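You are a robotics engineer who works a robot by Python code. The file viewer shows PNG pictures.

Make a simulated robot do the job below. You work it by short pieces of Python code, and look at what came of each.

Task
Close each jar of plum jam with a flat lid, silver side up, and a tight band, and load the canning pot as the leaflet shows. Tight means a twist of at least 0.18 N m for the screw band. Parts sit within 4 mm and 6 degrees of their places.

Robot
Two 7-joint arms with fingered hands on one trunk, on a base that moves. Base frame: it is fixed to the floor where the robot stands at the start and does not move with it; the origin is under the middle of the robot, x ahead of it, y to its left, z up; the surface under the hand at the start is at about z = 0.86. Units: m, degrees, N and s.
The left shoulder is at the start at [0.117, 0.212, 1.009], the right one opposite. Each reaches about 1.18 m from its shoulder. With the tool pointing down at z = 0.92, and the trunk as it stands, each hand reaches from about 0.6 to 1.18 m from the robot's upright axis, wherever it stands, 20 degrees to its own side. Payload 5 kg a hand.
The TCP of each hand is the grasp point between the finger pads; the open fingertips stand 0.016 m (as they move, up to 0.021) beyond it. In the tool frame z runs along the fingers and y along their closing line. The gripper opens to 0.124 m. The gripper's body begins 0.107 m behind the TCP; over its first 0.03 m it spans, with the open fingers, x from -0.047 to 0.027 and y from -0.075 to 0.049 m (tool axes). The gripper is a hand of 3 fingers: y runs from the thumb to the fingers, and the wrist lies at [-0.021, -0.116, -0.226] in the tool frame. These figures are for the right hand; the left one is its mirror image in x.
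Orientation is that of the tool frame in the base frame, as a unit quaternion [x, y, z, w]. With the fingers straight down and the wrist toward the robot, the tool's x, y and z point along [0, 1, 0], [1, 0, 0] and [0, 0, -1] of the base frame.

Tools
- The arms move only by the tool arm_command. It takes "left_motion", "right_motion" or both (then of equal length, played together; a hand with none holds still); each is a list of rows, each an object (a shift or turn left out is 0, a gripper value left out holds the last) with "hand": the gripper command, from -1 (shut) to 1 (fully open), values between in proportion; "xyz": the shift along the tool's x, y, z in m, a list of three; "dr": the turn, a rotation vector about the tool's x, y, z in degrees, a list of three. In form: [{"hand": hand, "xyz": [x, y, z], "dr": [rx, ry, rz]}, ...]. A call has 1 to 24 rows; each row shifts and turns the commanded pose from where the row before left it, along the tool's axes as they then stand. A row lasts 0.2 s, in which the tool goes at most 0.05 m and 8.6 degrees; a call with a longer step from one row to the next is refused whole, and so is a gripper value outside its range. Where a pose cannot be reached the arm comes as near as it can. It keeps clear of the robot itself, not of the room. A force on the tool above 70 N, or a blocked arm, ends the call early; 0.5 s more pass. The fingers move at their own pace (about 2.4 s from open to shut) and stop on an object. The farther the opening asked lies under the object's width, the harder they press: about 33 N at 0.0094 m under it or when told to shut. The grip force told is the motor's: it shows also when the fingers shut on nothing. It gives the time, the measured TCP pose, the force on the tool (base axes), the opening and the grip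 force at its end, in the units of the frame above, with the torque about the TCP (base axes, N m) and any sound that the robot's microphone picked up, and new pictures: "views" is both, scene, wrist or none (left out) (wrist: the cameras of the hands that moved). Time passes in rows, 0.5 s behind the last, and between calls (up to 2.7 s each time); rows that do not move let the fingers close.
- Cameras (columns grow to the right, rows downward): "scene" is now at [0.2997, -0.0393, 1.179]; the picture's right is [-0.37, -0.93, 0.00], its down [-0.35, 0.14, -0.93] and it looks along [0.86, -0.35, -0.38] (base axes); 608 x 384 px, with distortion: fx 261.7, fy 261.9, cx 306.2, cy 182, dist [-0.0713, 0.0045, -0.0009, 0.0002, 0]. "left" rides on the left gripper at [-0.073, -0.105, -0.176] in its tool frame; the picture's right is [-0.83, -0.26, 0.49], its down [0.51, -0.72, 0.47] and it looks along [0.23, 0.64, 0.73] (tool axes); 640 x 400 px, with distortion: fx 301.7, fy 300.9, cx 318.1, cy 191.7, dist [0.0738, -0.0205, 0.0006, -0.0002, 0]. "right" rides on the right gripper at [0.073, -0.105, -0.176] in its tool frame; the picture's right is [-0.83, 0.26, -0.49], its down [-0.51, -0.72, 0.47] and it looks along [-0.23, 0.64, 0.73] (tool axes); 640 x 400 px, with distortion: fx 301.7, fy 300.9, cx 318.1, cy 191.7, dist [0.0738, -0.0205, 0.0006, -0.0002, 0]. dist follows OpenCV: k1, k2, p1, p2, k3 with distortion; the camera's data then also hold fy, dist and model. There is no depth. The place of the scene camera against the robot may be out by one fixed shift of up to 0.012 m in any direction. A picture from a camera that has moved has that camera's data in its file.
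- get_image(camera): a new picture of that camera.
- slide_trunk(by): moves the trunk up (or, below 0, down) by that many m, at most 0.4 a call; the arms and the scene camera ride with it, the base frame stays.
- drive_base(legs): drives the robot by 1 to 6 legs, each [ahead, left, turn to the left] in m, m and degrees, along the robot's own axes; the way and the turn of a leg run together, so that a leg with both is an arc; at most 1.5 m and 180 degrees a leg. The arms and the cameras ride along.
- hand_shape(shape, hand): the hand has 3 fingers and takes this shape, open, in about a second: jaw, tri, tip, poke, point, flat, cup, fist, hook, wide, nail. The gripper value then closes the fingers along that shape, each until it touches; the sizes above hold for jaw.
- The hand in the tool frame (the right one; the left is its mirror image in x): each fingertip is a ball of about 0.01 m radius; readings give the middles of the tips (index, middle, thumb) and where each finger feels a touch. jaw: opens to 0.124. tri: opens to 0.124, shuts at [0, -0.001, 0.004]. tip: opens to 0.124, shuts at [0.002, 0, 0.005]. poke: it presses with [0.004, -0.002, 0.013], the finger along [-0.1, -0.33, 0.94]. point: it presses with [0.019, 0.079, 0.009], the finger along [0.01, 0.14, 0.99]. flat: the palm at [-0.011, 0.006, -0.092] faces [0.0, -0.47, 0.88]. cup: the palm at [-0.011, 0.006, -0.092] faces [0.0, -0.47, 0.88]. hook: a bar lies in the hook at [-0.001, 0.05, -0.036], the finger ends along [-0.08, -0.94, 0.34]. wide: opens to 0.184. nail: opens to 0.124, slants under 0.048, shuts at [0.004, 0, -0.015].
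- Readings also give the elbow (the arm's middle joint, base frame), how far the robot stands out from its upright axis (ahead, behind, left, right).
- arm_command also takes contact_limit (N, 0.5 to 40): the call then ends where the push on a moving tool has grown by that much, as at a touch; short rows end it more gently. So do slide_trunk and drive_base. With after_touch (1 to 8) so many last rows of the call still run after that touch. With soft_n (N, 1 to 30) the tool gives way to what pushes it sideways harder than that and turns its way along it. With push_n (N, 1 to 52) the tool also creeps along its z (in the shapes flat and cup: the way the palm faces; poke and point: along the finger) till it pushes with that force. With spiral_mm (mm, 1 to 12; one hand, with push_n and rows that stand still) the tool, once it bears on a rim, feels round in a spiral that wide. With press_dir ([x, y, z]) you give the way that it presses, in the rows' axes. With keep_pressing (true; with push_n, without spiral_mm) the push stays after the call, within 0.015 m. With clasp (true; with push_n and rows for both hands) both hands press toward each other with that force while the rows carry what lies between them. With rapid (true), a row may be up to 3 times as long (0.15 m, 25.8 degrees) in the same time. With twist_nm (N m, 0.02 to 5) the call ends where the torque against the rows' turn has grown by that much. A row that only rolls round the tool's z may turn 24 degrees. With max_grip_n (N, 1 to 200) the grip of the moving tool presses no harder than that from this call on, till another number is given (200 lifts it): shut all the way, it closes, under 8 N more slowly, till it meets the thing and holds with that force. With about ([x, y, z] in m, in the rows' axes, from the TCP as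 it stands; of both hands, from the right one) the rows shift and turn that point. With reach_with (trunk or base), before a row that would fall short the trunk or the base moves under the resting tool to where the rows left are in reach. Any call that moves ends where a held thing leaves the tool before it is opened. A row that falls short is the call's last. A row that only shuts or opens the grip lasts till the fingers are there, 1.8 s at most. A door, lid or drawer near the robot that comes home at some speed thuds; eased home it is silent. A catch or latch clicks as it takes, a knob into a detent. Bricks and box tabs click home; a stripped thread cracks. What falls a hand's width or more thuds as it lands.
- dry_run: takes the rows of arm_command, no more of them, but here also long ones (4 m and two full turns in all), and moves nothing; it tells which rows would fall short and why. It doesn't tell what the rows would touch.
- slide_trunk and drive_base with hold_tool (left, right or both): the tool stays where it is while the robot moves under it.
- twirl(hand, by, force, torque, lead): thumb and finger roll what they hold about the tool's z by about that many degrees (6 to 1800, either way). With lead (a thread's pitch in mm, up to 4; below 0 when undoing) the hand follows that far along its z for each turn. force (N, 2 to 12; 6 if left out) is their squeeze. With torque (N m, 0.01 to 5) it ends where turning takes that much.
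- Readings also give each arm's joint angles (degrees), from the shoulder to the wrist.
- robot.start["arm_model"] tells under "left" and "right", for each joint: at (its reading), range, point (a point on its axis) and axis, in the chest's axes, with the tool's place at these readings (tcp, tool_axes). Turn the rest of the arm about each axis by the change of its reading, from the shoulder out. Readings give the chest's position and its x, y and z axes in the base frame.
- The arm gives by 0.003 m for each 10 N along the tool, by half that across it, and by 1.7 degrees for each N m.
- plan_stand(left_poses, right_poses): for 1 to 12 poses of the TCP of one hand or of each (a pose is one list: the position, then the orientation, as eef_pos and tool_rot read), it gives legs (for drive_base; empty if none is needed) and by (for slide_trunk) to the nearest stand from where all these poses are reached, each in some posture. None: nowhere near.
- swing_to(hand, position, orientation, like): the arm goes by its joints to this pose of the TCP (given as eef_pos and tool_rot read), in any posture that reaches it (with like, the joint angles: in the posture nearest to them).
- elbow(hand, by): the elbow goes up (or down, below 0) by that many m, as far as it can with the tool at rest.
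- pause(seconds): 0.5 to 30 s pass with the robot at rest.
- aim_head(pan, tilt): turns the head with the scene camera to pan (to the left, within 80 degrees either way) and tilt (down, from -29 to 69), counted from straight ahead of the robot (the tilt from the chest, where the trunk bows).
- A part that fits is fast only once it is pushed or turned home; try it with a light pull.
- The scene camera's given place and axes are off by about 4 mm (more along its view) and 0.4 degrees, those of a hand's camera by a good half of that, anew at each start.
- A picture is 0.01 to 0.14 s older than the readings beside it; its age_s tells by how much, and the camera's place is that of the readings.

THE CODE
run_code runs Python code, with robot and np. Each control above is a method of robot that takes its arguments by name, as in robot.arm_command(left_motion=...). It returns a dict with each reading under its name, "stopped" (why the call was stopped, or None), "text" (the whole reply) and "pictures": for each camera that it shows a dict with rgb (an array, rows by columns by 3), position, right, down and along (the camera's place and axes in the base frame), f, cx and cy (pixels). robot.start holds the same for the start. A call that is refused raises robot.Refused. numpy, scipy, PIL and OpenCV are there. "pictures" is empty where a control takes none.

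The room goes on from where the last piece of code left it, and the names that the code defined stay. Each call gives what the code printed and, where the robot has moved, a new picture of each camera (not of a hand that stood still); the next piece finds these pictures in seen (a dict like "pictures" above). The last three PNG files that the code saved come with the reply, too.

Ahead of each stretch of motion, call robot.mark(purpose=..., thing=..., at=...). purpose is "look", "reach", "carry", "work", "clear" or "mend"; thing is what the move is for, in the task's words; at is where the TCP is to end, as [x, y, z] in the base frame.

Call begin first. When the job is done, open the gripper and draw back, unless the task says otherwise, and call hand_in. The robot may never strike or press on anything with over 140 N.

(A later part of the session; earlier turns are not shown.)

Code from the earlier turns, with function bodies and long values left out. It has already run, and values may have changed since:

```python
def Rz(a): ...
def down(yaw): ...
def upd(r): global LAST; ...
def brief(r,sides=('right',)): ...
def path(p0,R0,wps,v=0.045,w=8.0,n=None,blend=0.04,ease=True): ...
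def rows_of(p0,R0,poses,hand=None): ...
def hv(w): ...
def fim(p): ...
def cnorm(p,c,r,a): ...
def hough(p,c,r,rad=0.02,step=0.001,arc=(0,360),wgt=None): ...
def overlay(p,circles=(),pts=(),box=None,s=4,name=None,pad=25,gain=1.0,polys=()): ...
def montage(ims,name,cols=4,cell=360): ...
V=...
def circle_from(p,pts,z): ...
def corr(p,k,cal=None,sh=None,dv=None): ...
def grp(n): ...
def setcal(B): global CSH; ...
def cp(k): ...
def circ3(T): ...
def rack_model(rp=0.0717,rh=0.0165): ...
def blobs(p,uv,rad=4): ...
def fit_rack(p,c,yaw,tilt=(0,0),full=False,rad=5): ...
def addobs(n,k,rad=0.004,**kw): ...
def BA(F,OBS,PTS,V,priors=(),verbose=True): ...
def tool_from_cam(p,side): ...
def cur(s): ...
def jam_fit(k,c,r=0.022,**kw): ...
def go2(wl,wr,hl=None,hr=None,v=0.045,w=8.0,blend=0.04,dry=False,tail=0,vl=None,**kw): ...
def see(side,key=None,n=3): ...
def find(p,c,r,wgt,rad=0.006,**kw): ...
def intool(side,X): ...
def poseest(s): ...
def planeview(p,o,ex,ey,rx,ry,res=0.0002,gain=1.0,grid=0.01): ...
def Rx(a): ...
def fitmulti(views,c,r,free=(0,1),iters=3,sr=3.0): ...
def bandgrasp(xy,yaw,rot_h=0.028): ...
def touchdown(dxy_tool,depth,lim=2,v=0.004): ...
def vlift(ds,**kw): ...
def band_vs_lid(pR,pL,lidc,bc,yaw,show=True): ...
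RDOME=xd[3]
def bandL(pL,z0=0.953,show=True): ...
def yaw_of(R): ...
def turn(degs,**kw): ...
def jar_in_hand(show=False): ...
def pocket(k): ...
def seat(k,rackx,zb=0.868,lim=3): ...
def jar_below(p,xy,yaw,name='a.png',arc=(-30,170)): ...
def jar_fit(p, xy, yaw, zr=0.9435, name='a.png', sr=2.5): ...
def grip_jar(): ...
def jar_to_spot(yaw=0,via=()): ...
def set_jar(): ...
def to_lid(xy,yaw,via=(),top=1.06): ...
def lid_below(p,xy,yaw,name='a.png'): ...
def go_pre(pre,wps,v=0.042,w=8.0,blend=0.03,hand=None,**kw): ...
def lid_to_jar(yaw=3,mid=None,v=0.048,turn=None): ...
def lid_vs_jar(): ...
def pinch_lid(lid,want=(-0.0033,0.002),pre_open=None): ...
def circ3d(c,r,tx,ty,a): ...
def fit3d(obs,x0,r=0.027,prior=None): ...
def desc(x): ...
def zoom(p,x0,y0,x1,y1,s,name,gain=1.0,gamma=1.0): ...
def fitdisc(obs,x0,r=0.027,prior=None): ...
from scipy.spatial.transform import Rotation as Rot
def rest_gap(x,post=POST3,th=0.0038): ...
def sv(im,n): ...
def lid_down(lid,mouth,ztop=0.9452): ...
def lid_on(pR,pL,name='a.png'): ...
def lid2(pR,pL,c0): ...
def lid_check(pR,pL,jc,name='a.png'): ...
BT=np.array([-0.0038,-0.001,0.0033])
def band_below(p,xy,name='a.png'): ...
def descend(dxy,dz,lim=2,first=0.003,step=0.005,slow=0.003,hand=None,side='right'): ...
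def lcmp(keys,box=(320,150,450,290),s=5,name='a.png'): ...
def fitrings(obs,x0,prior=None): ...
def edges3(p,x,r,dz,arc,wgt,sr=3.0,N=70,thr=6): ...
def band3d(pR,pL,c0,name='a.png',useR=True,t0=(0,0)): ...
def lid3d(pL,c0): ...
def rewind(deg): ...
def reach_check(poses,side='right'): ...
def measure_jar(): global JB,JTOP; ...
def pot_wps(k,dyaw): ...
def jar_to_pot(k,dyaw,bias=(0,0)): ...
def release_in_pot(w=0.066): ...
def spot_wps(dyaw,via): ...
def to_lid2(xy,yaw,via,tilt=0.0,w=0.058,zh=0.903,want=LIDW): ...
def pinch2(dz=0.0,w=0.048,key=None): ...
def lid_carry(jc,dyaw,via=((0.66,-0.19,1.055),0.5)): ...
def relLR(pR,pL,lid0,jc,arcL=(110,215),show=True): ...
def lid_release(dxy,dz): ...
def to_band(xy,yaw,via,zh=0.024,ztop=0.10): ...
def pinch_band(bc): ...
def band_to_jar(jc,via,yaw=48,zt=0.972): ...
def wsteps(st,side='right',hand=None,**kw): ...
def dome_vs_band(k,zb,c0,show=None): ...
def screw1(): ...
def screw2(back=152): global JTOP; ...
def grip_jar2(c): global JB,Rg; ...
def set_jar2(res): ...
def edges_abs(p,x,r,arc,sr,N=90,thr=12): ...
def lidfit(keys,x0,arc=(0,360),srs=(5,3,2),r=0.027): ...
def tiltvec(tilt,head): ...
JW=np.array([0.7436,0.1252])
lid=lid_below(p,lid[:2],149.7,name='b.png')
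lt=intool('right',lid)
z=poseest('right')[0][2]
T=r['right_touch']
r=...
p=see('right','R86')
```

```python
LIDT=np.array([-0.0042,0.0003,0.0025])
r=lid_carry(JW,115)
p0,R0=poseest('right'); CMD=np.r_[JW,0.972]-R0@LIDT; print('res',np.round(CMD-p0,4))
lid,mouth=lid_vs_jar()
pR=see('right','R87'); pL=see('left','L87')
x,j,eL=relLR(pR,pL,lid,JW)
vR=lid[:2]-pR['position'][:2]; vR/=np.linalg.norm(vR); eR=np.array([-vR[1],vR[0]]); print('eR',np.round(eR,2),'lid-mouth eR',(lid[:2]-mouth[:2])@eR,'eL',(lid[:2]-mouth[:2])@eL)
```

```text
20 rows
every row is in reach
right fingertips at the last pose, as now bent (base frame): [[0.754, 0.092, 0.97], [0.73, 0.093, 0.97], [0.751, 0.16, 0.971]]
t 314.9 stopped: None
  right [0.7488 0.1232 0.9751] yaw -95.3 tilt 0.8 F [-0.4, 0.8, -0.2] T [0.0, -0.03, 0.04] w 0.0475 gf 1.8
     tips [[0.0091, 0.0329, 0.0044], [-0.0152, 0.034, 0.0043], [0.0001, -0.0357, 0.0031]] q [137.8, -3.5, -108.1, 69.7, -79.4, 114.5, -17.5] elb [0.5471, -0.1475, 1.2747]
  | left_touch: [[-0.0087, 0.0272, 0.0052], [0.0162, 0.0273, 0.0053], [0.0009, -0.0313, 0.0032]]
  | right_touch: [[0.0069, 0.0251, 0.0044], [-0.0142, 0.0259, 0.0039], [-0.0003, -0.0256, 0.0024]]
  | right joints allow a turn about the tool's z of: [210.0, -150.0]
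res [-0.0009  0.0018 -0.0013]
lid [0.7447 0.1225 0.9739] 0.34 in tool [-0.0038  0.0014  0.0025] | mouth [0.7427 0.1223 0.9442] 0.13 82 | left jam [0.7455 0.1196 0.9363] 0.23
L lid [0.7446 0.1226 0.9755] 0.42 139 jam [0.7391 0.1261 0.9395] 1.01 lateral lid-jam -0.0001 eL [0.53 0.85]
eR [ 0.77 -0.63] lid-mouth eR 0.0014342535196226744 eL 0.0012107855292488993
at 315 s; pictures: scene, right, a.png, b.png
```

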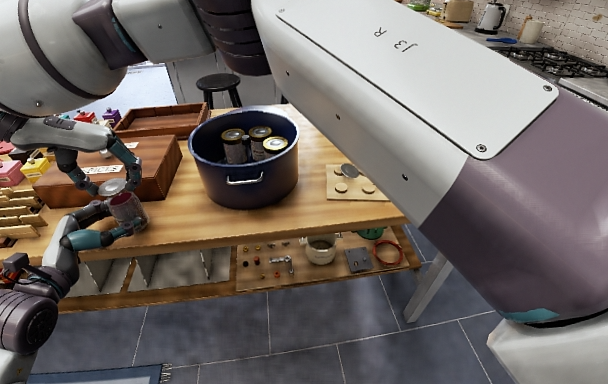

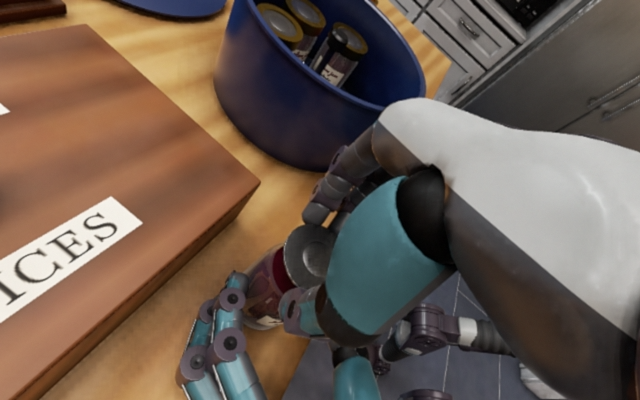

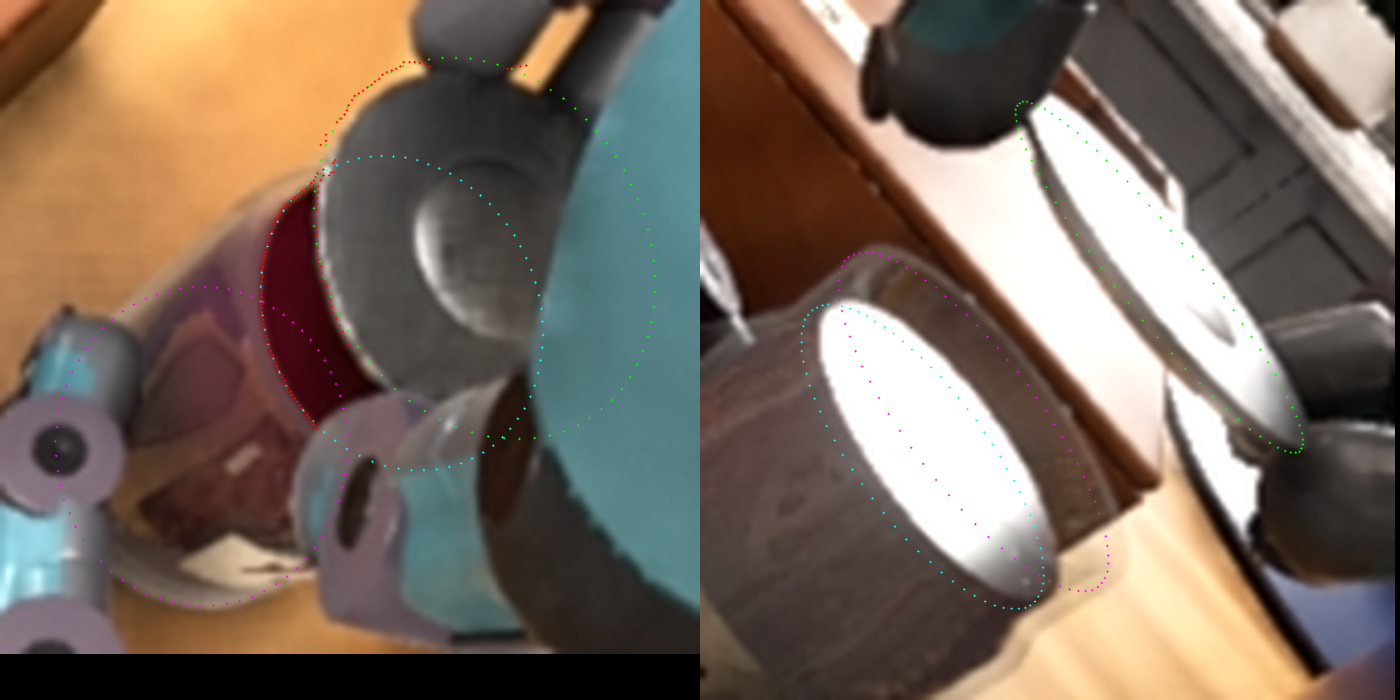

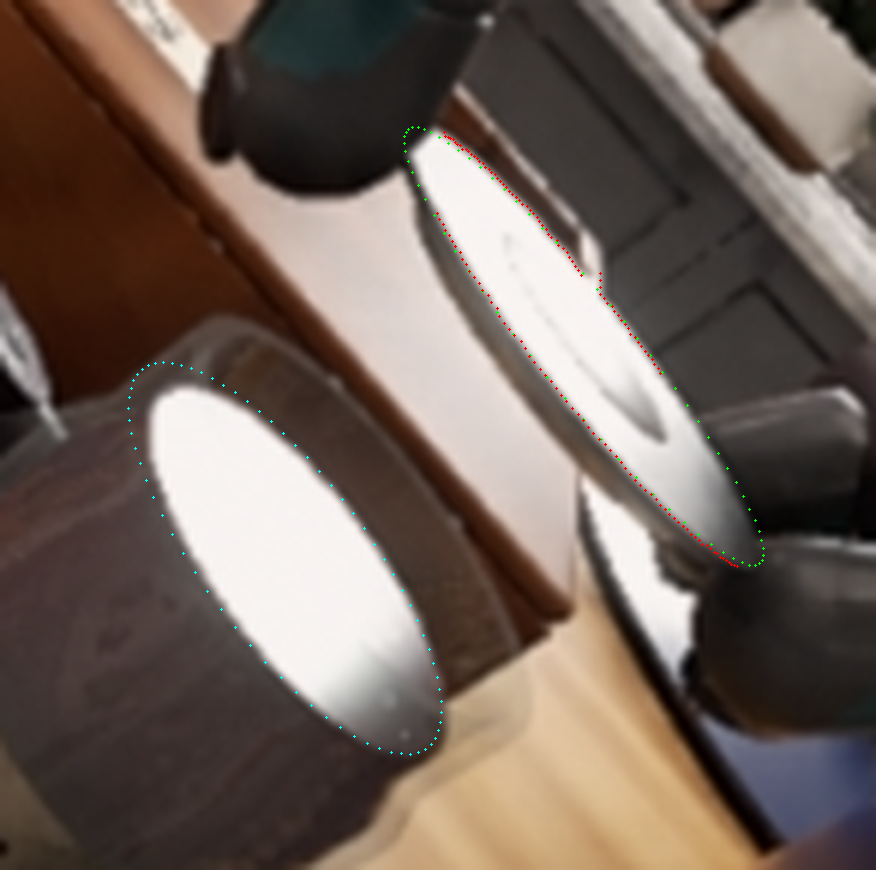

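```python
def foot(k,c0):
    p=cp(k); yaw=yaw_of(tool_from_cam(V[k],'right')[1]); x=np.r_[c0[:2],0.8615,0,0]
    for sr in (4,2.5):
        pts=edges3(p,x,0.029,0,(yaw+130,yaw+215),(1,0.5,-1.5),sr,thr=4)
        x,res=fitrings([(p,pts,0.029,0)],x,prior=lambda x:[x[3]*500,x[4]*500,(x[2]-0.8615)*5000])
    P0,R0=tool_from_cam(V[k],'right'); l=P0+R0@LIDT
    print(k,'foot',np.round(x[:2],4),round(res,2),len(pts),'lid-foot',np.round(l[:2]-x[:2],4)); return l[:2]-x[:2]
f0=foot('R87',mouth)
r=wsteps([[-0.0008,-0.0015,-0.004],[-0.0005,-0.0009,-0.007],[0,0,-0.005],[0,0,-0.002]])
pR=see('right','R88'); pL=see('left','L88')
f1=foot('R88',mouth); off=np.array([0.0017,0.0015])+f1-f0; print('offset by right cam',np.round(off,4))
p0,R0=poseest('right'); l=p0+R0@LIDT
x,j,eL=relLR(pR,pL,l,np.array([0.7455,0.1196])); print('left lateral',x[:2]@eL-np.array([0.7455,0.1196])@eL,'right eL',off@eL)
```

```text
R87 foot [0.7418 0.1231] 0.24 40 lid-foot [0.0026 0.0005]
t 316.0 stopped: None
  right [0.7471 0.1231 0.9576] yaw -95.3 tilt 0.8 F [0.5, -0.5, 0.2] T [-0.02, -0.02, -0.02] w 0.0475 gf 2.5
     tips [[0.0091, 0.0329, 0.0044], [-0.0152, 0.034, 0.0043], [0.0001, -0.0357, 0.0031]] q [135.4, -2.9, -107.0, 70.4, -81.7, 114.5, -16.4] elb [0.5521, -0.1529, 1.2634]
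  | left_touch: [[-0.0078, 0.0274, 0.0054], [0.0146, 0.027, 0.0041], [0.0005, -0.0314, 0.0034]]
  | right_touch: [[0.0067, 0.0252, 0.0033], [-0.0141, 0.026, 0.0042], [-0.0006, -0.0272, 0.002]]
  | right joints allow a turn about the tool's z of: [210.0, -150.0]
R88 foot [0.7414 0.1222] 0.33 41 lid-foot [ 0.0013 -0.0008]
offset by right cam [0.0004 0.0002]
L lid [0.7422 0.1219 0.9573] 0.35 137 jam [0.7455 0.119  0.936 ] 0.3 lateral lid-jam 0.0006 eL [0.54 0.84]
left lateral 0.00013629777947321564 right eL 0.00041939151473724574
at 316 s; pictures: scene, right, b.png
```

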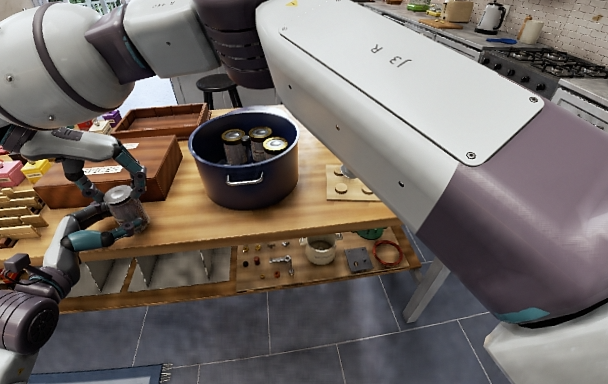

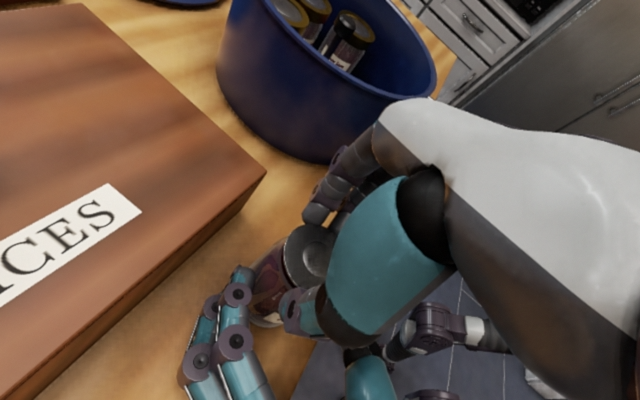

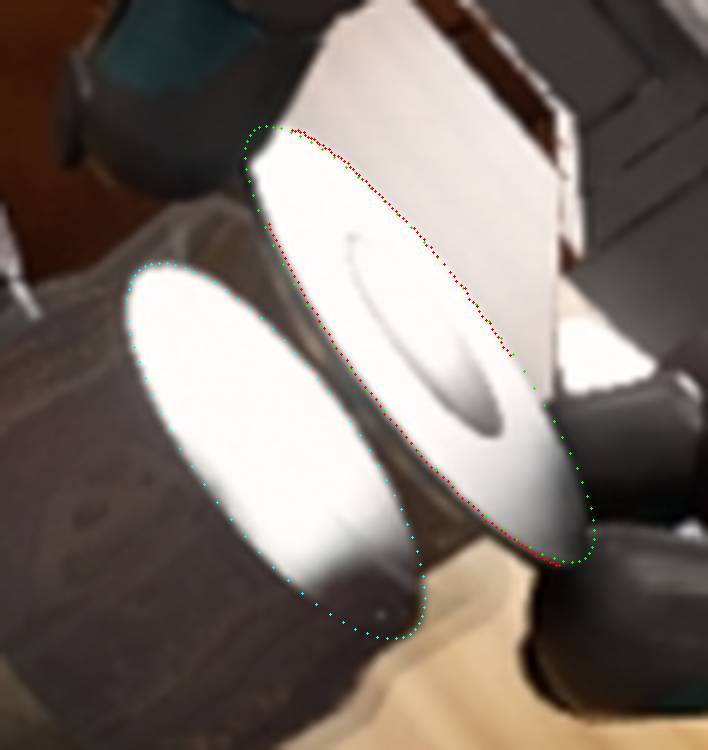

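```python
r=lid_release(np.array([-0.0003,-0.0003]),0.0102)
pR=see('right','R89'); pL=see('left','L89')
x=lid3d(pL,np.array([0.7425,0.1215,0.947])); lidL=x[:3].copy()
lcmp(['L73','L89'],box=(320,160,440,280),s=6)
```

```text
t 317.4 stopped: None
  right [0.7455 0.1218 0.9456] yaw -95.3 tilt 0.8 F [0.8, 1.3, 1.1] T [0.0, 0.01, 0.01] w 0.0475 gf 2.2
     tips [[0.0091, 0.0329, 0.0044], [-0.0152, 0.034, 0.0043], [0.0001, -0.0357, 0.0031]] q [134.2, -2.7, -106.1, 70.7, -83.0, 115.0, -15.9] elb [0.5537, -0.1571, 1.2479]
  | left_touch: [[-0.0086, 0.0266, 0.0059], [0.0148, 0.0273, 0.0036], [0.0011, -0.0312, 0.003]]
  | right_touch: [[0.0066, 0.0252, 0.0046], [-0.0148, 0.0265, 0.0042], [-0.0012, -0.026, 0.0026]]
  | right joints allow a turn about the tool's z of: [210.0, -150.0]
t 318.8 stopped: None
  right [0.7455 0.1219 0.9456] yaw -95.3 tilt 0.7 F [0.2, -0.1, 0.3] T [-0.03, -0.01, 0.01] w 0.0667 gf 0.0
     tips [[0.0092, 0.0429, 0.0048], [-0.016, 0.0449, 0.0052], [-0.0005, -0.0446, 0.0027]] q [134.2, -2.7, -106.1, 70.7, -83.0, 115.0, -15.9] elb [0.5537, -0.1571, 1.2479]
  | left_mean force: [0.75, 0.62, 0.4]
  | left_touch: [[-0.0081, 0.0274, 0.0053], [0.0152, 0.0274, 0.0044], [0.0007, -0.0303, 0.0028]]
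  | right_mean force: [0.28, -0.07, 0.39]
  | right joints allow a turn about the tool's z of: [210.0, -150.0]
lid 140 0.23 ('centre', array([0.7416, 0.1213, 0.9478]), 'tilt 0.4 downhill heading 126.5', 'low z 0.9477 high z 0.9480')
at 319 s; pictures: scene, right, a.png
```

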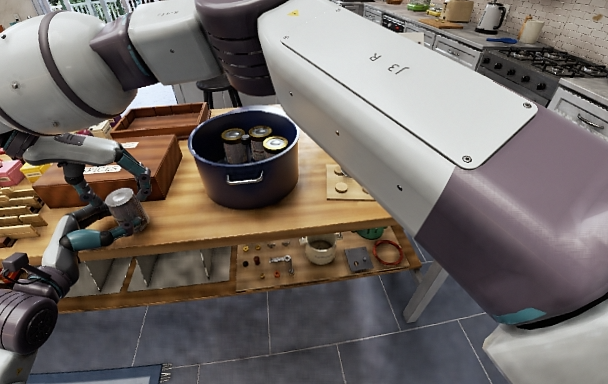

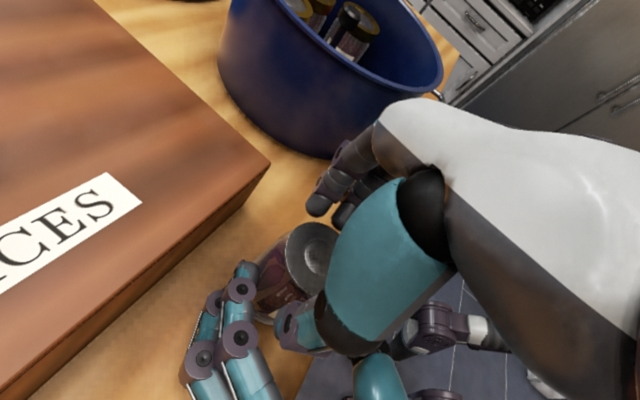

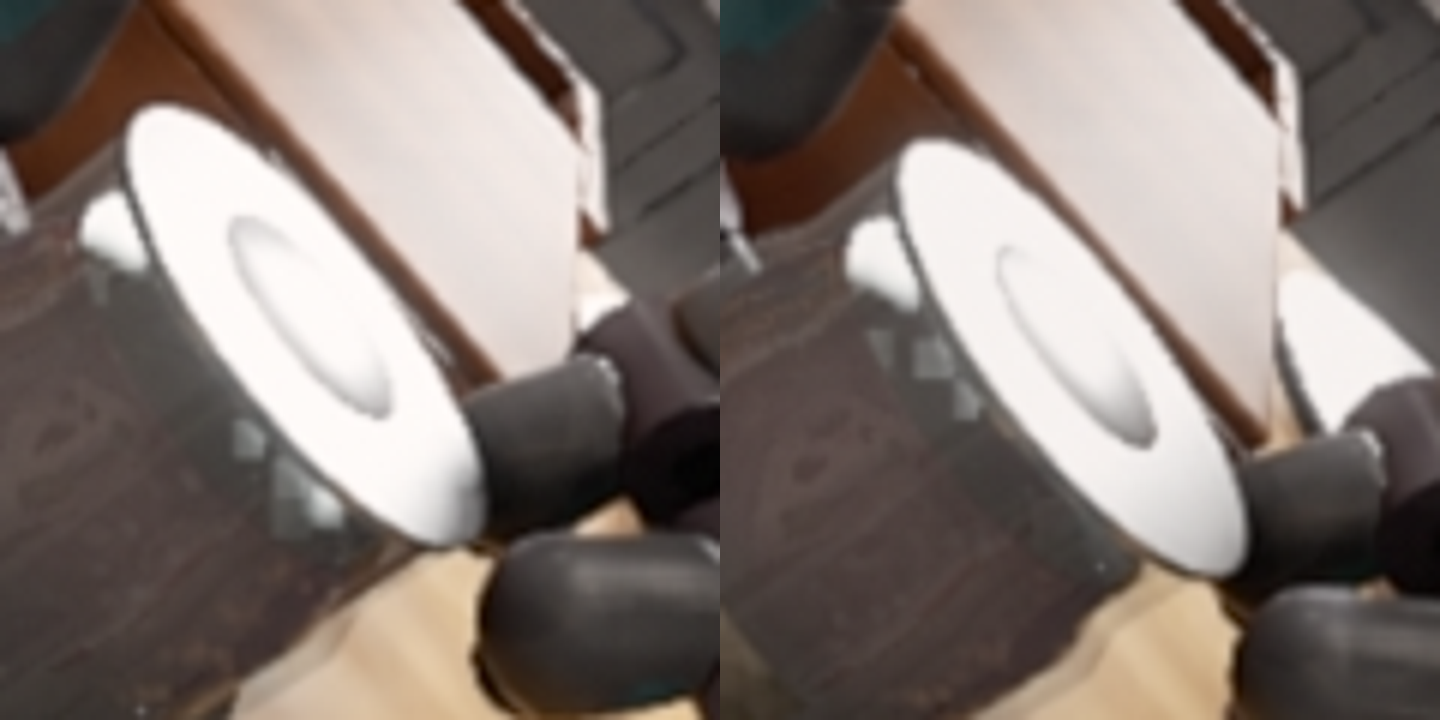

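```python
bc=to_band(np.array([0.6961,-0.7276]),-68,[((0.73,-0.30,1.055),0.5),((0.70,-0.66,1.02),0.95)])
CMD=np.r_[0.6961,-0.7276,0.873+0.024]-down(-68)@BT
print(intool('right',bc),'res',np.round(CMD-poseest('right')[0],4))
```

```text
24 rows
every row is in reach
right fingertips at the last pose, as now bent (base frame): [[0.726, -0.763, 0.896], [0.703, -0.773, 0.896], [0.684, -0.684, 0.898]]
t 324.1 stopped: None
  right [ 0.7034 -0.7257  0.9029] yaw -67.9 tilt 0.2 F [-0.8, 0.1, -0.2] T [0.0, 0.01, 0.0] w 0.0673 gf 0.1
     tips [[0.0092, 0.0429, 0.0048], [-0.0158, 0.0443, 0.0041], [-0.0005, -0.0446, 0.0027]] q [142.4, 79.4, -117.4, 91.6, -123.8, 77.2, -94.3] elb [0.2041, -0.675, 1.1872]
  | left_touch: [[-0.0091, 0.0271, 0.0048], [0.0155, 0.0264, 0.0044], [0.0009, -0.0307, 0.003]]
  | right joints allow a turn about the tool's z of: [140.0, -60.0]
band [ 0.6974 -0.7276  0.873 ] 0.0213
[-0.00649794 -0.00094349  0.02975306] res [-0.0036 -0.0012 -0.0025]
at 324 s; pictures: scene, right, a.png
```

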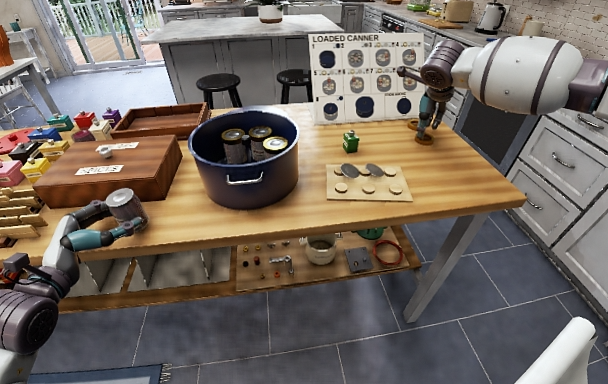

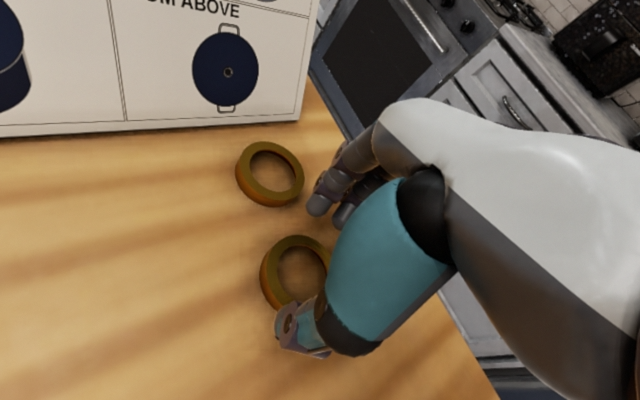

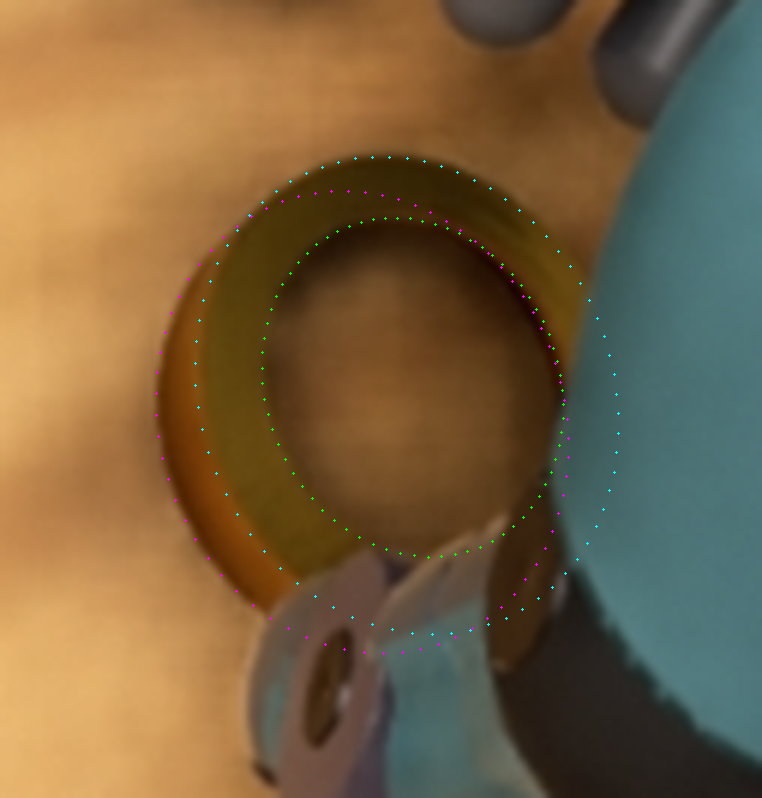

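```python
res=CMD-poseest('right')[0]
r=pinch_band(bc-np.r_[0.7*res[:2],0])
p=see('right'); b=band_below(p,bc); print(intool('right',b))
```

```text
t 326.2 stopped: stopped in row 8 (right hand): the force on the tool changed by as much as was asked; the commanded pose now lies on the row's line, as far along as the tool got
  right [ 0.7015 -0.7243  0.8752] yaw -68.0 tilt 0.1 F [0.6, -0.2, -0.4] T [0.01, -0.04, 0.0] w 0.0674 gf 0.0
     tips [[0.0092, 0.0429, 0.0048], [-0.0158, 0.0443, 0.0041], [-0.0005, -0.0446, 0.0027]] q [139.8, 79.4, -117.5, 91.8, -124.8, 75.3, -92.1] elb [0.204, -0.6763, 1.181]
  | left_touch: [[-0.0093, 0.0272, 0.0053], [0.0165, 0.0263, 0.0043], [-0.0006, -0.0313, 0.0027]]
  | right_touch: [[0.0133, 0.0471, 0.016], -, -]
  | right joints allow a turn about the tool's z of: [290.0, -60.0]
  | stopped in row 8 (right hand): the force on the tool changed by as much as was asked; the commanded pose now lies on the row's line, as far along as the tool got
t 328.0 stopped: None
  right [ 0.7003 -0.7256  0.8777] yaw -68.0 tilt 0.3 F [-0.2, -0.6, -0.1] T [-0.01, -0.02, 0.0] w 0.0532 gf 2.9
     tips [[0.0091, 0.0354, 0.0048], [-0.0156, 0.0363, 0.0046], [0.0003, -0.0389, 0.0048]] q [139.8, 79.4, -117.4, 91.7, -124.7, 75.3, -92.4] elb [0.2064, -0.6755, 1.1795]
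  | left_mean force: [-0.41, 0.47, 0.24]
  | left_touch: [[-0.0091, 0.0265, 0.005], [0.016, 0.0273, 0.0042], [0.0, -0.0305, 0.0026]]
  | right_mean force: [-0.01, 0.39, -0.03]
  | right_touch: [[0.0074, 0.0276, 0.0044], [-0.0139, 0.0279, 0.0045], [-0.0017, -0.0305, 0.0038]]
  | right joints allow a turn about the tool's z of: [290.0, -60.0]
band [ 0.6971 -0.7278  0.873 ] 0.021
[-0.0056214   0.00013643  0.00578017]
at 328 s; pictures: scene, right, a.png
```

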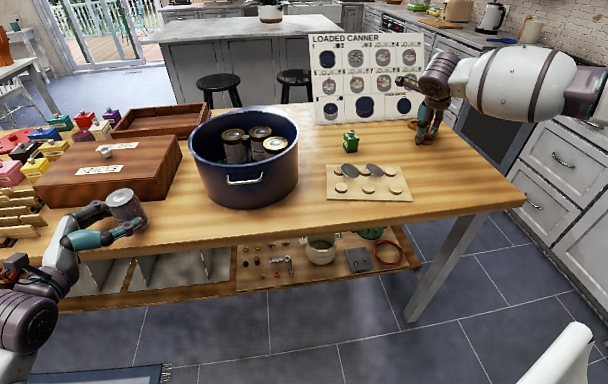

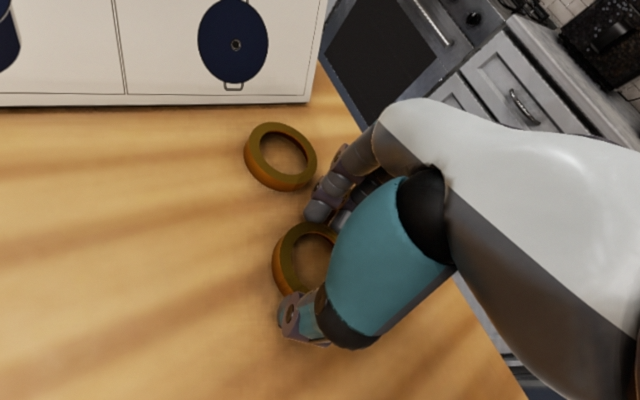

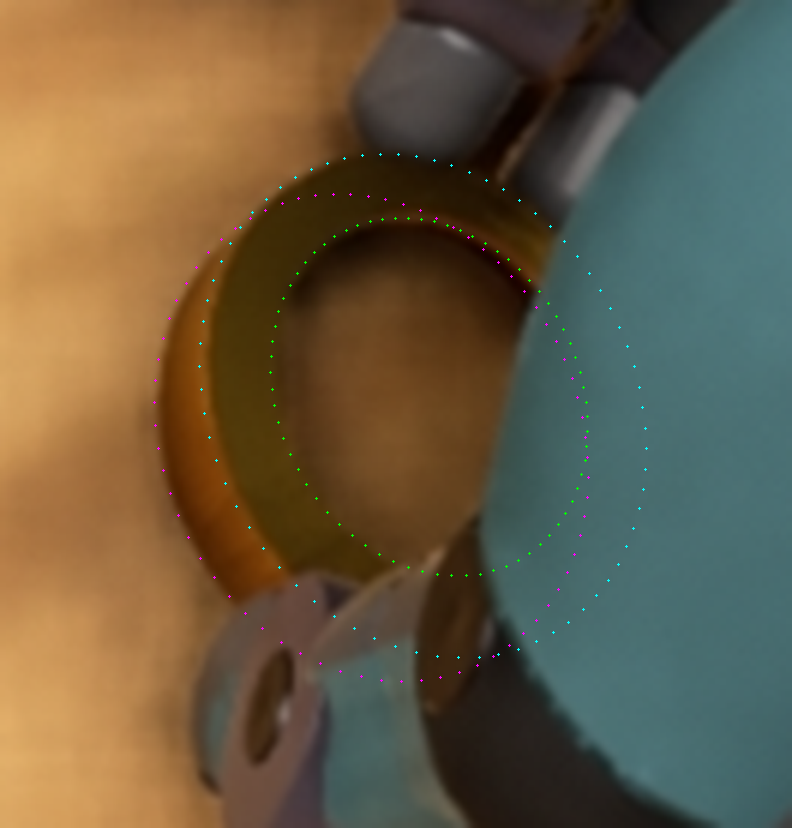

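```python
BT=np.array([-0.0052,-0.0005,0.0038])
jc=np.array([0.7422,0.1215,0.9455])
def band_to_jar(jc,via,yaw=48,zt=0.972):
    global CMD
    p0,R0=cur('right'); y0=yaw_of(R0); dy=(yaw-y0+180)%360-180; R=Rz(dy)@R0; t=np.r_[jc[:2],zt]-R@BT
    wps=[(p0+[0,0,0.14],Rz(dy*0.06)@R0)]
    for q,f in via: wps.append((np.array(q),Rz(dy*f)@R0))
    wps+=[(t+[0,-0.03,0.075],Rz(dy*0.97)@R0),(t+[0,0,0.04],R),(t,R)]
    poses=[(p0+[0,0,0.004],R0)]; poses+=path(poses[0][0],R0,wps,0.048,8.3,blend=0.04)
    rows=rows_of(p0,R0,poses,None); print(len(rows),'rows')
    d=robot.dry_run(right_motion=rows[:24]); print(d['text'][:200])
    if 'every row is in reach' not in d['text']: return None
    robot.mark(purpose='carry',thing='screw band',at=(t-[0,0,0.019]).tolist())
    while rows:
        r=upd(robot.arm_command(right_motion=rows[:24])); rows=rows[24:]
        if r['stopped']: print('STOPPED',r['stopped']); break
    brief(r); CMD=t; print('res',np.round(t-poseest('right')[0],4)); return r
r=band_to_jar(jc,[((0.735,-0.33,1.06),0.5)])
pR=see('right','R90'); pL=see('left','L90')
p0,R0=poseest('right')
out=band_vs_lid(pR,pL,jc,p0+R0@BT,yaw_of(R0)); print(out)
```

```text
24 rows
every row is in reach
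right fingertips at the last pose, as now bent (base frame): [[0.757, 0.158, 0.966], [0.776, 0.142, 0.966], [0.713, 0.096, 0.967]]
t 333.3 stopped: None
  right [0.7396 0.125  0.9715] yaw 47.7 tilt 0.3 F [0.3, -0.3, 0.4] T [0.0, 0.01, 0.02] w 0.0541 gf 3.7
     tips [[0.0086, 0.0352, 0.0055], [-0.0166, 0.0362, 0.0056], [-0.0003, -0.0387, 0.0023]] q [135.5, 25.5, -101.5, 101.5, -100.1, 50.0, -145.0] elb [0.5228, -0.3895, 1.251]
  | left_touch: [[-0.009, 0.0265, 0.0044], [0.0164, 0.0265, 0.004], [-0.0001, -0.0314, 0.0049]]
  | right_touch: [[0.0057, 0.0261, 0.0048], [-0.0147, 0.0277, 0.0045], [-0.0013, -0.0301, 0.0036]]
  | right joints allow a turn about the tool's z of: [350.0, -10.0]
res [-0.001   0.0003  0.0037]
R lid [0.7427 0.1221 0.9455 0.027 ] 0.41 band [0.7437 0.1204 0.9683 0.0214] 0.13  band-lid [ 0.001  -0.0016]
L lid [0.747  0.1185 0.9455 0.027 ] 0.31 [0.7445 0.1202 0.9468 0.027 ] 0.24
(array([0.74271555, 0.12207364, 0.9455    ]), array([0.74373072, 0.12042608, 0.96831592]))
at 333 s; pictures: scene, right, a.png
```

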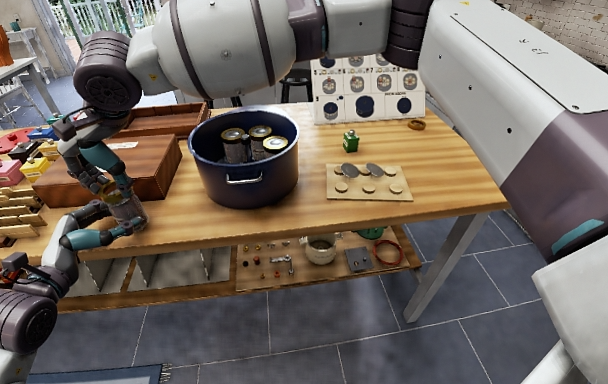

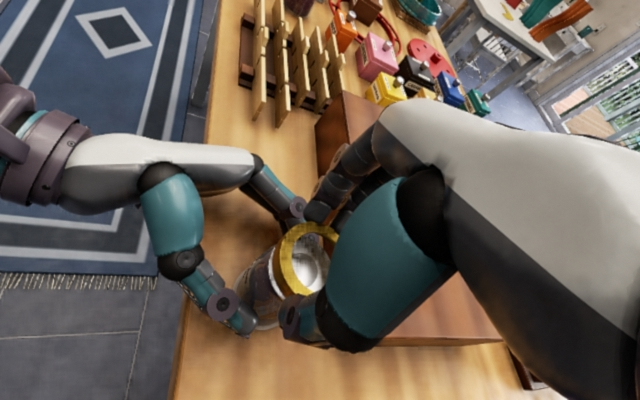

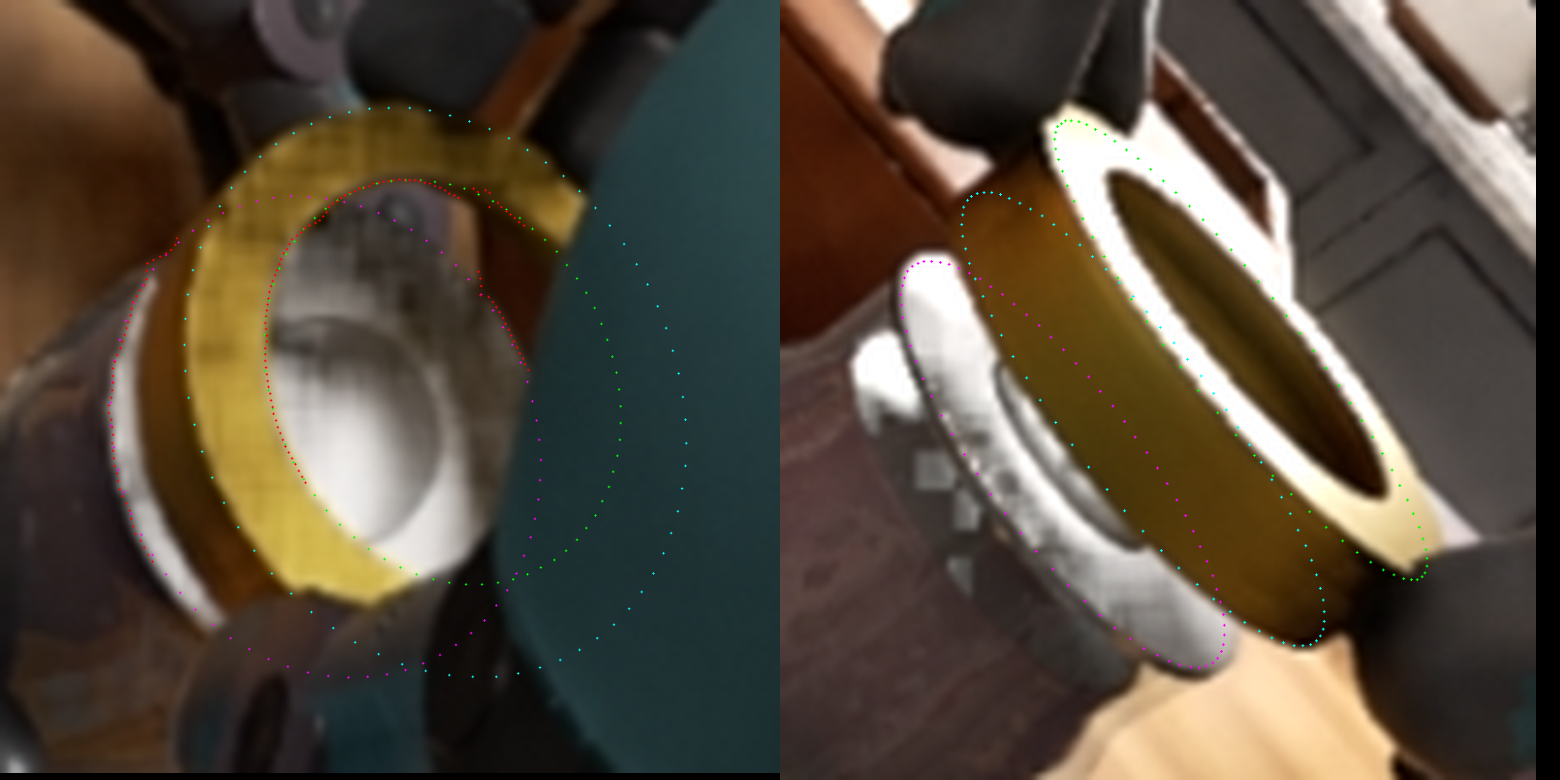

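```python
def band_off(kR,kL,c0):
    x=band3d(cp(kR),cp(kL),np.array(c0,float),'b.png')
    p=cp(kR); yaw=yaw_of(tool_from_cam(V[kR],'right')[1])
    b=fitmulti([(p,dict(arc=(yaw+10,yaw+150),wgt=(0.5,0.5,-1.2)))],x[:3],0.0214)
    h=hough(p,np.r_[jc[:2],0.9465],RDOME,rad=0.003,step=0.0003); h=np.array(h[0] if isinstance(h,tuple) else h)[:3]
    f=fitmulti([(p,dict())],h,RDOME,sr=1.5)
    off=b[0][:2]-f[0][:2]; print('band',np.round(b[0][:3],4),'dome',np.round(f[0][:3],4),round(f[2],2),'band-dome',np.round(off,4))
    overlay(p,circles=[(b[0][:3],0.0214),(f[0][:3],RDOME)],s=7,pad=12,gain=1.1,name='a.png')
    return off,x
off,x=band_off('R90','L90',out[1])
```

```text
[67, 70, 69] 0.41 ('centre', array([0.7427, 0.1202, 0.9705]), 'tilt 1.7 downhill heading 84.7', 'low z 0.9697 high z 0.9713')
bottom centre [0.7426 0.1198 0.9577]
band [0.7425 0.1199 0.9705] dome [0.7384 0.1176 0.9465] 0.68 band-dome [0.0041 0.0023]
at 333 s; pictures: b.png, a.png
```

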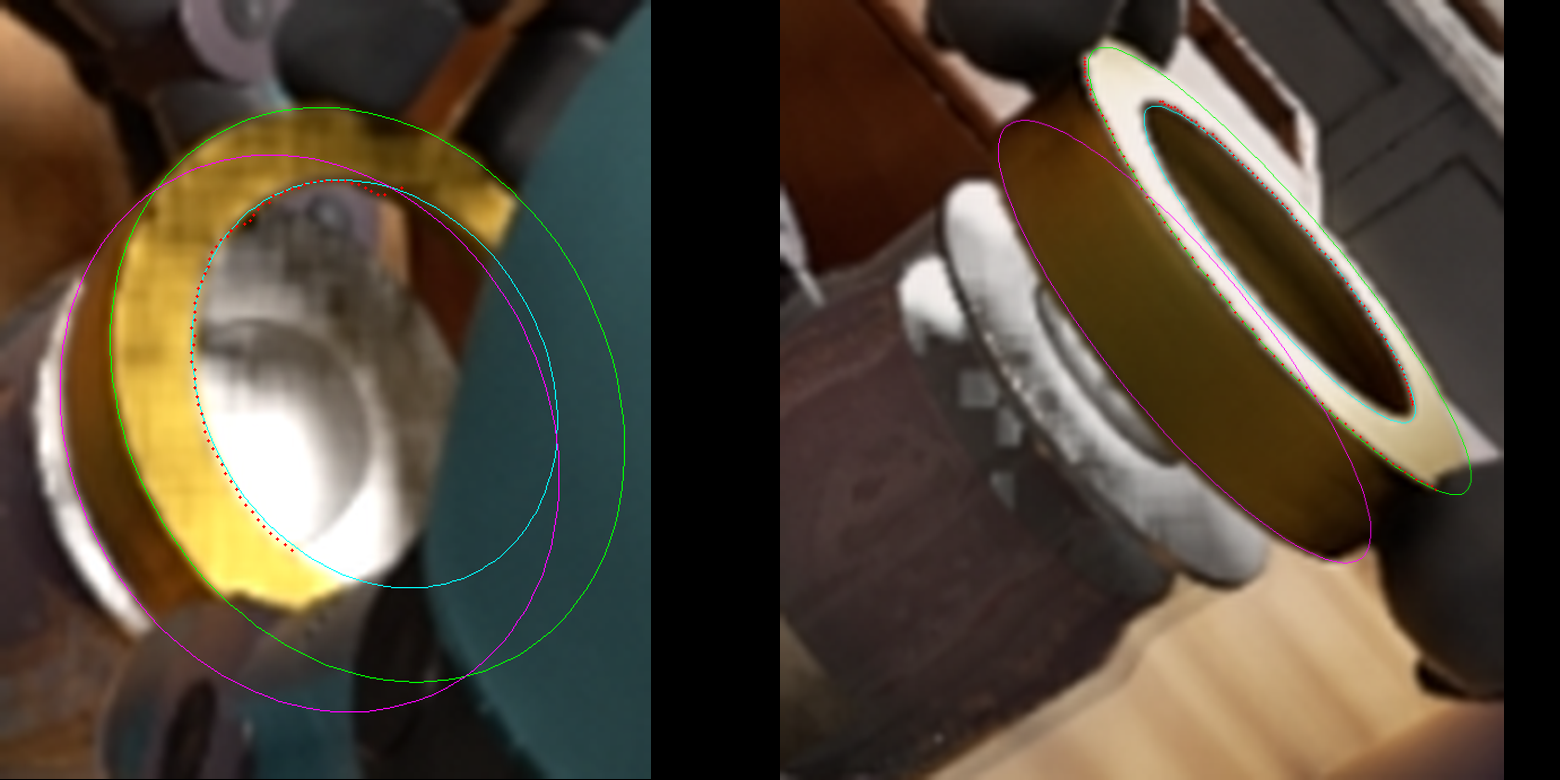

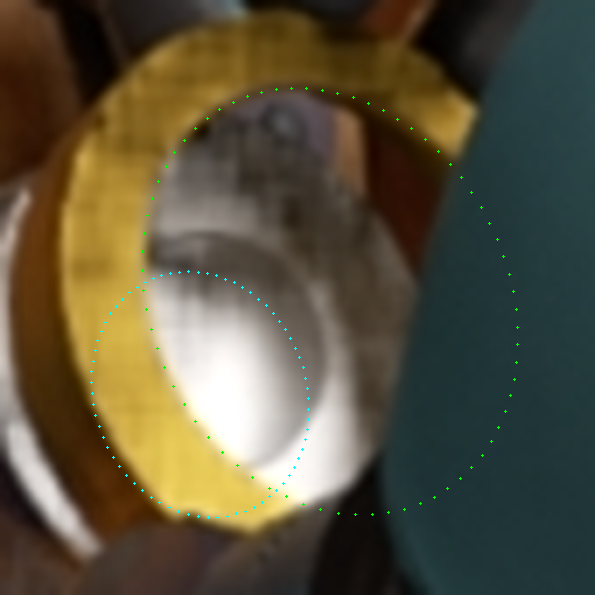

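```python
r=wsteps([[0.0,0.0022,-0.003],[0,0,-0.0045],[0,0,-0.002]])
pR=see('right','R91'); pL=see('left','L91')
def band_off(kR,kL,c0,dome0):
    x=band3d(cp(kR),cp(kL),np.array(c0,float),'b.png')
    p=cp(kR); yaw=yaw_of(tool_from_cam(V[kR],'right')[1])
    b=fitmulti([(p,dict(arc=(yaw+10,yaw+150),wgt=(0.5,0.5,-1.2)))],x[:3],0.0214)
    d=np.r_[dome0[:2],0.9465,0,0]
    for sr in (3,2,1.5):
        pts=edges3(p,d,RDOME,0,(yaw-150,yaw+20),(1,1,1),sr,thr=10)
        d,res=fitrings([(p,pts,RDOME,0)],d,prior=lambda x:[x[3]*500,x[4]*500,(x[2]-0.9465)*5000])
    n=Rot.from_rotvec([x[3],x[4],0]).as_matrix()[:,2]
    off=b[0][:2]-0.0128*n[:2]-d[:2]; print('band',np.round(b[0][:3],4),'dome',np.round(d[:3],4),round(res,2),len(pts),'band bottom-dome',np.round(off,4))
    overlay(p,circles=[(b[0][:3],0.0214),(d[:3],RDOME)],pts=list(pts),s=7,pad=12,gain=1.1,name='a.png')
    return off,x
off,x=band_off('R91','L91',[0.7425,0.122,0.9625],[0.742,0.122])
```

```text
t 334.4 stopped: None
  right [0.7396 0.1261 0.9623] yaw 47.7 tilt 0.3 F [0.3, -0.1, -0.6] T [-0.02, 0.01, 0.0] w 0.0541 gf 2.8
     tips [[0.0086, 0.0352, 0.0055], [-0.0166, 0.0362, 0.0056], [-0.0003, -0.0387, 0.0023]] q [134.8, 25.3, -101.8, 101.4, -101.1, 49.6, -144.4] elb [0.5249, -0.3839, 1.2447]
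  | left_touch: [[-0.0091, 0.0266, 0.0056], [0.0154, 0.0271, 0.0048], [0.0, -0.0312, 0.0039]]
  | right_touch: [[0.0063, 0.0272, 0.0048], [-0.0147, 0.0274, 0.005], [-0.0016, -0.0303, 0.0034]]
  | right joints allow a turn about the tool's z of: [350.0, -10.0]
[66, 69, 67] 0.71 ('centre', array([0.7422, 0.1215, 0.9614]), 'tilt 1.7 downhill heading 77.7', 'low z 0.9606 high z 0.9622')
bottom centre [0.7421 0.1211 0.9486]
band [0.7417 0.1209 0.9614] dome [0.7415 0.1203 0.9465] 0.31 70 band bottom-dome [0.0001 0.0002]
at 334 s; pictures: scene, right, b.png, a.png
```

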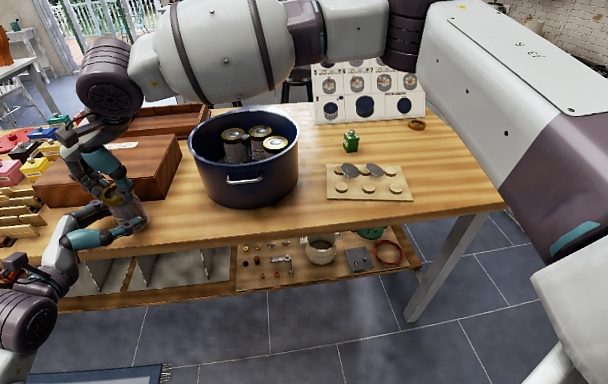

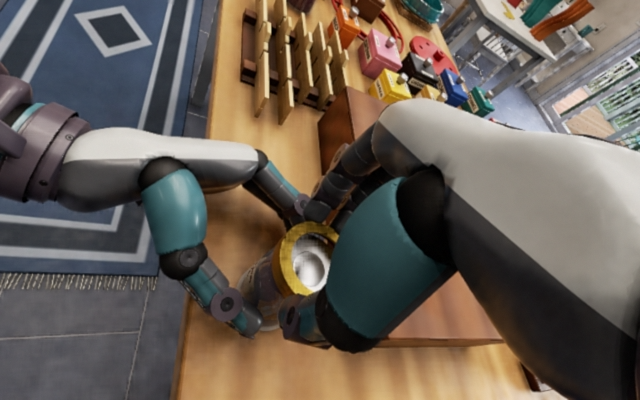

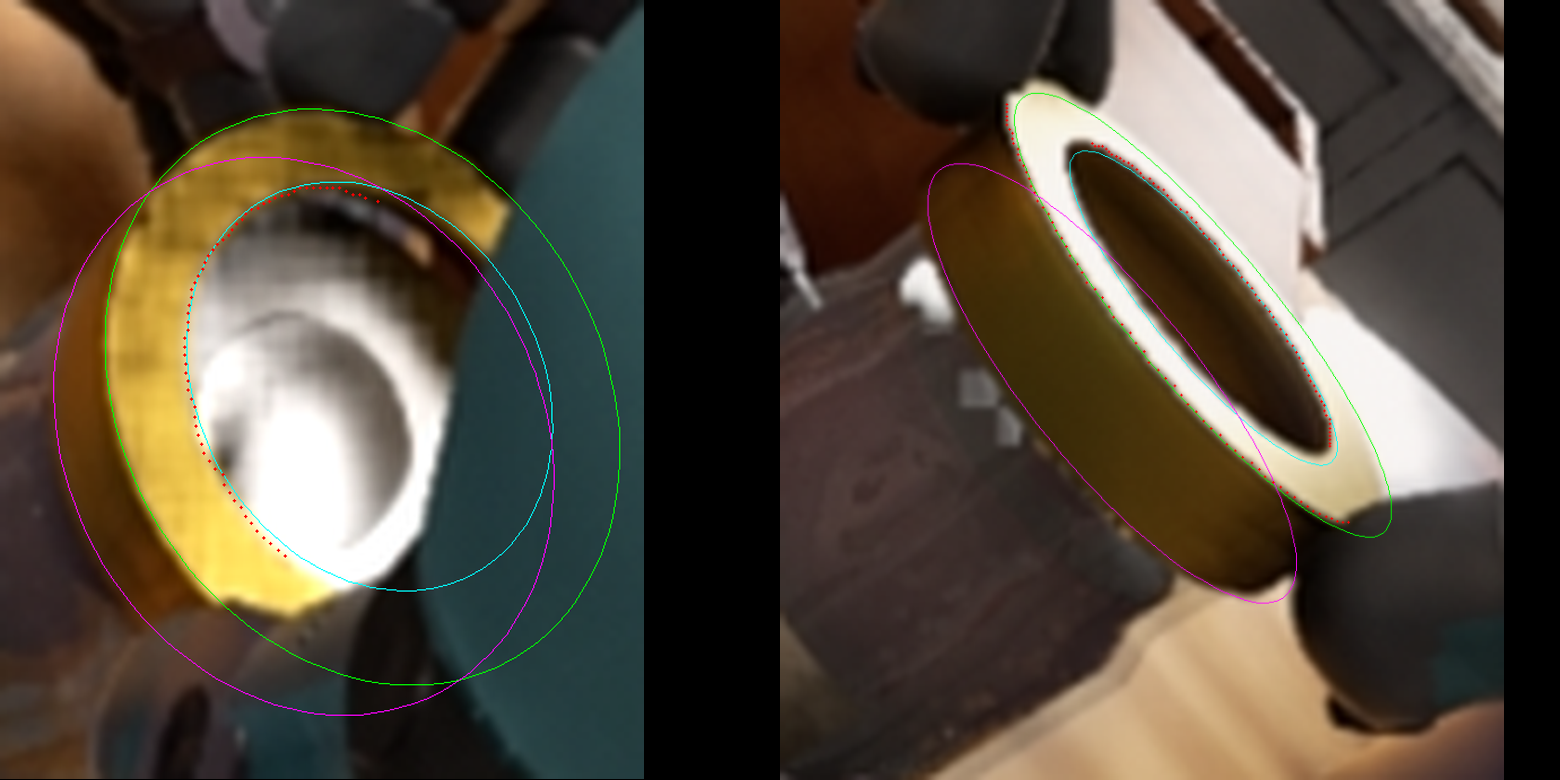

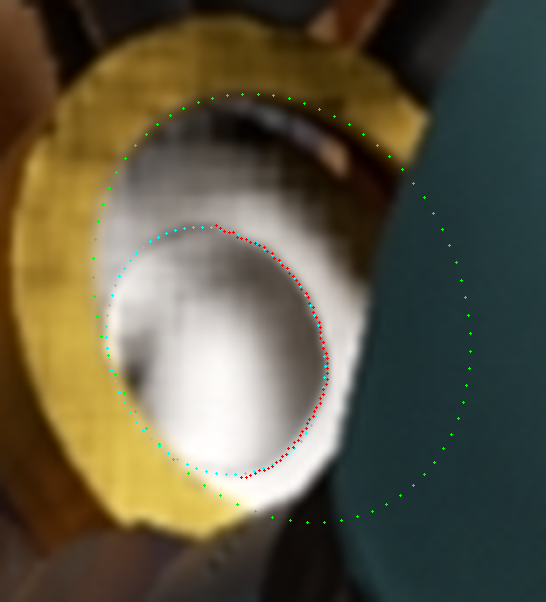

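```python
r=wsteps([[0,0,-0.0025],[0,0,-0.0025],[0,0,-0.002],[0,0,-0.002],[0,0,-0.001]],contact_limit=2)
pR=see('right','R92'); pL=see('left','L92')
x=band3d(pR,pL,np.array([0.742,0.121,0.9545]))
```

```text
t 336.0 stopped: stopped in row 5 (right hand): the force on the tool changed by as much as was asked; the commanded pose now lies on the row's line, as far along as the tool got
  right [0.7397 0.1269 0.9558] yaw 47.7 tilt 0.3 F [-0.3, -1.5, 1.1] T [0.01, 0.01, 0.0] w 0.0541 gf 2.9
     tips [[0.0086, 0.0352, 0.0055], [-0.0166, 0.0362, 0.0056], [-0.0003, -0.0387, 0.0023]] q [134.3, 25.3, -102.1, 101.7, -102.0, 49.4, -143.9] elb [0.5228, -0.3847, 1.2415]
  | left_touch: [[-0.0078, 0.0269, 0.0048], [0.0153, 0.027, 0.0045], [-0.001, -0.0309, 0.0048]]
  | right_touch: [[0.0071, 0.0259, 0.0048], [-0.0152, 0.0282, 0.0046], [-0.001, -0.0301, 0.0032]]
  | right joints allow a turn about the tool's z of: [350.0, -10.0]
  | stopped in row 5 (right hand): the force on the tool changed by as much as was asked; the commanded pose now lies on the row's line, as far along as the tool got
[65, 70, 70] 0.34 ('centre', array([0.7406, 0.1215, 0.9551]), 'tilt 0.4 downhill heading 25.8', 'low z 0.9549 high z 0.9553')
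bottom centre [0.7406 0.1215 0.9423]
at 336 s; pictures: scene, right, a.png
```

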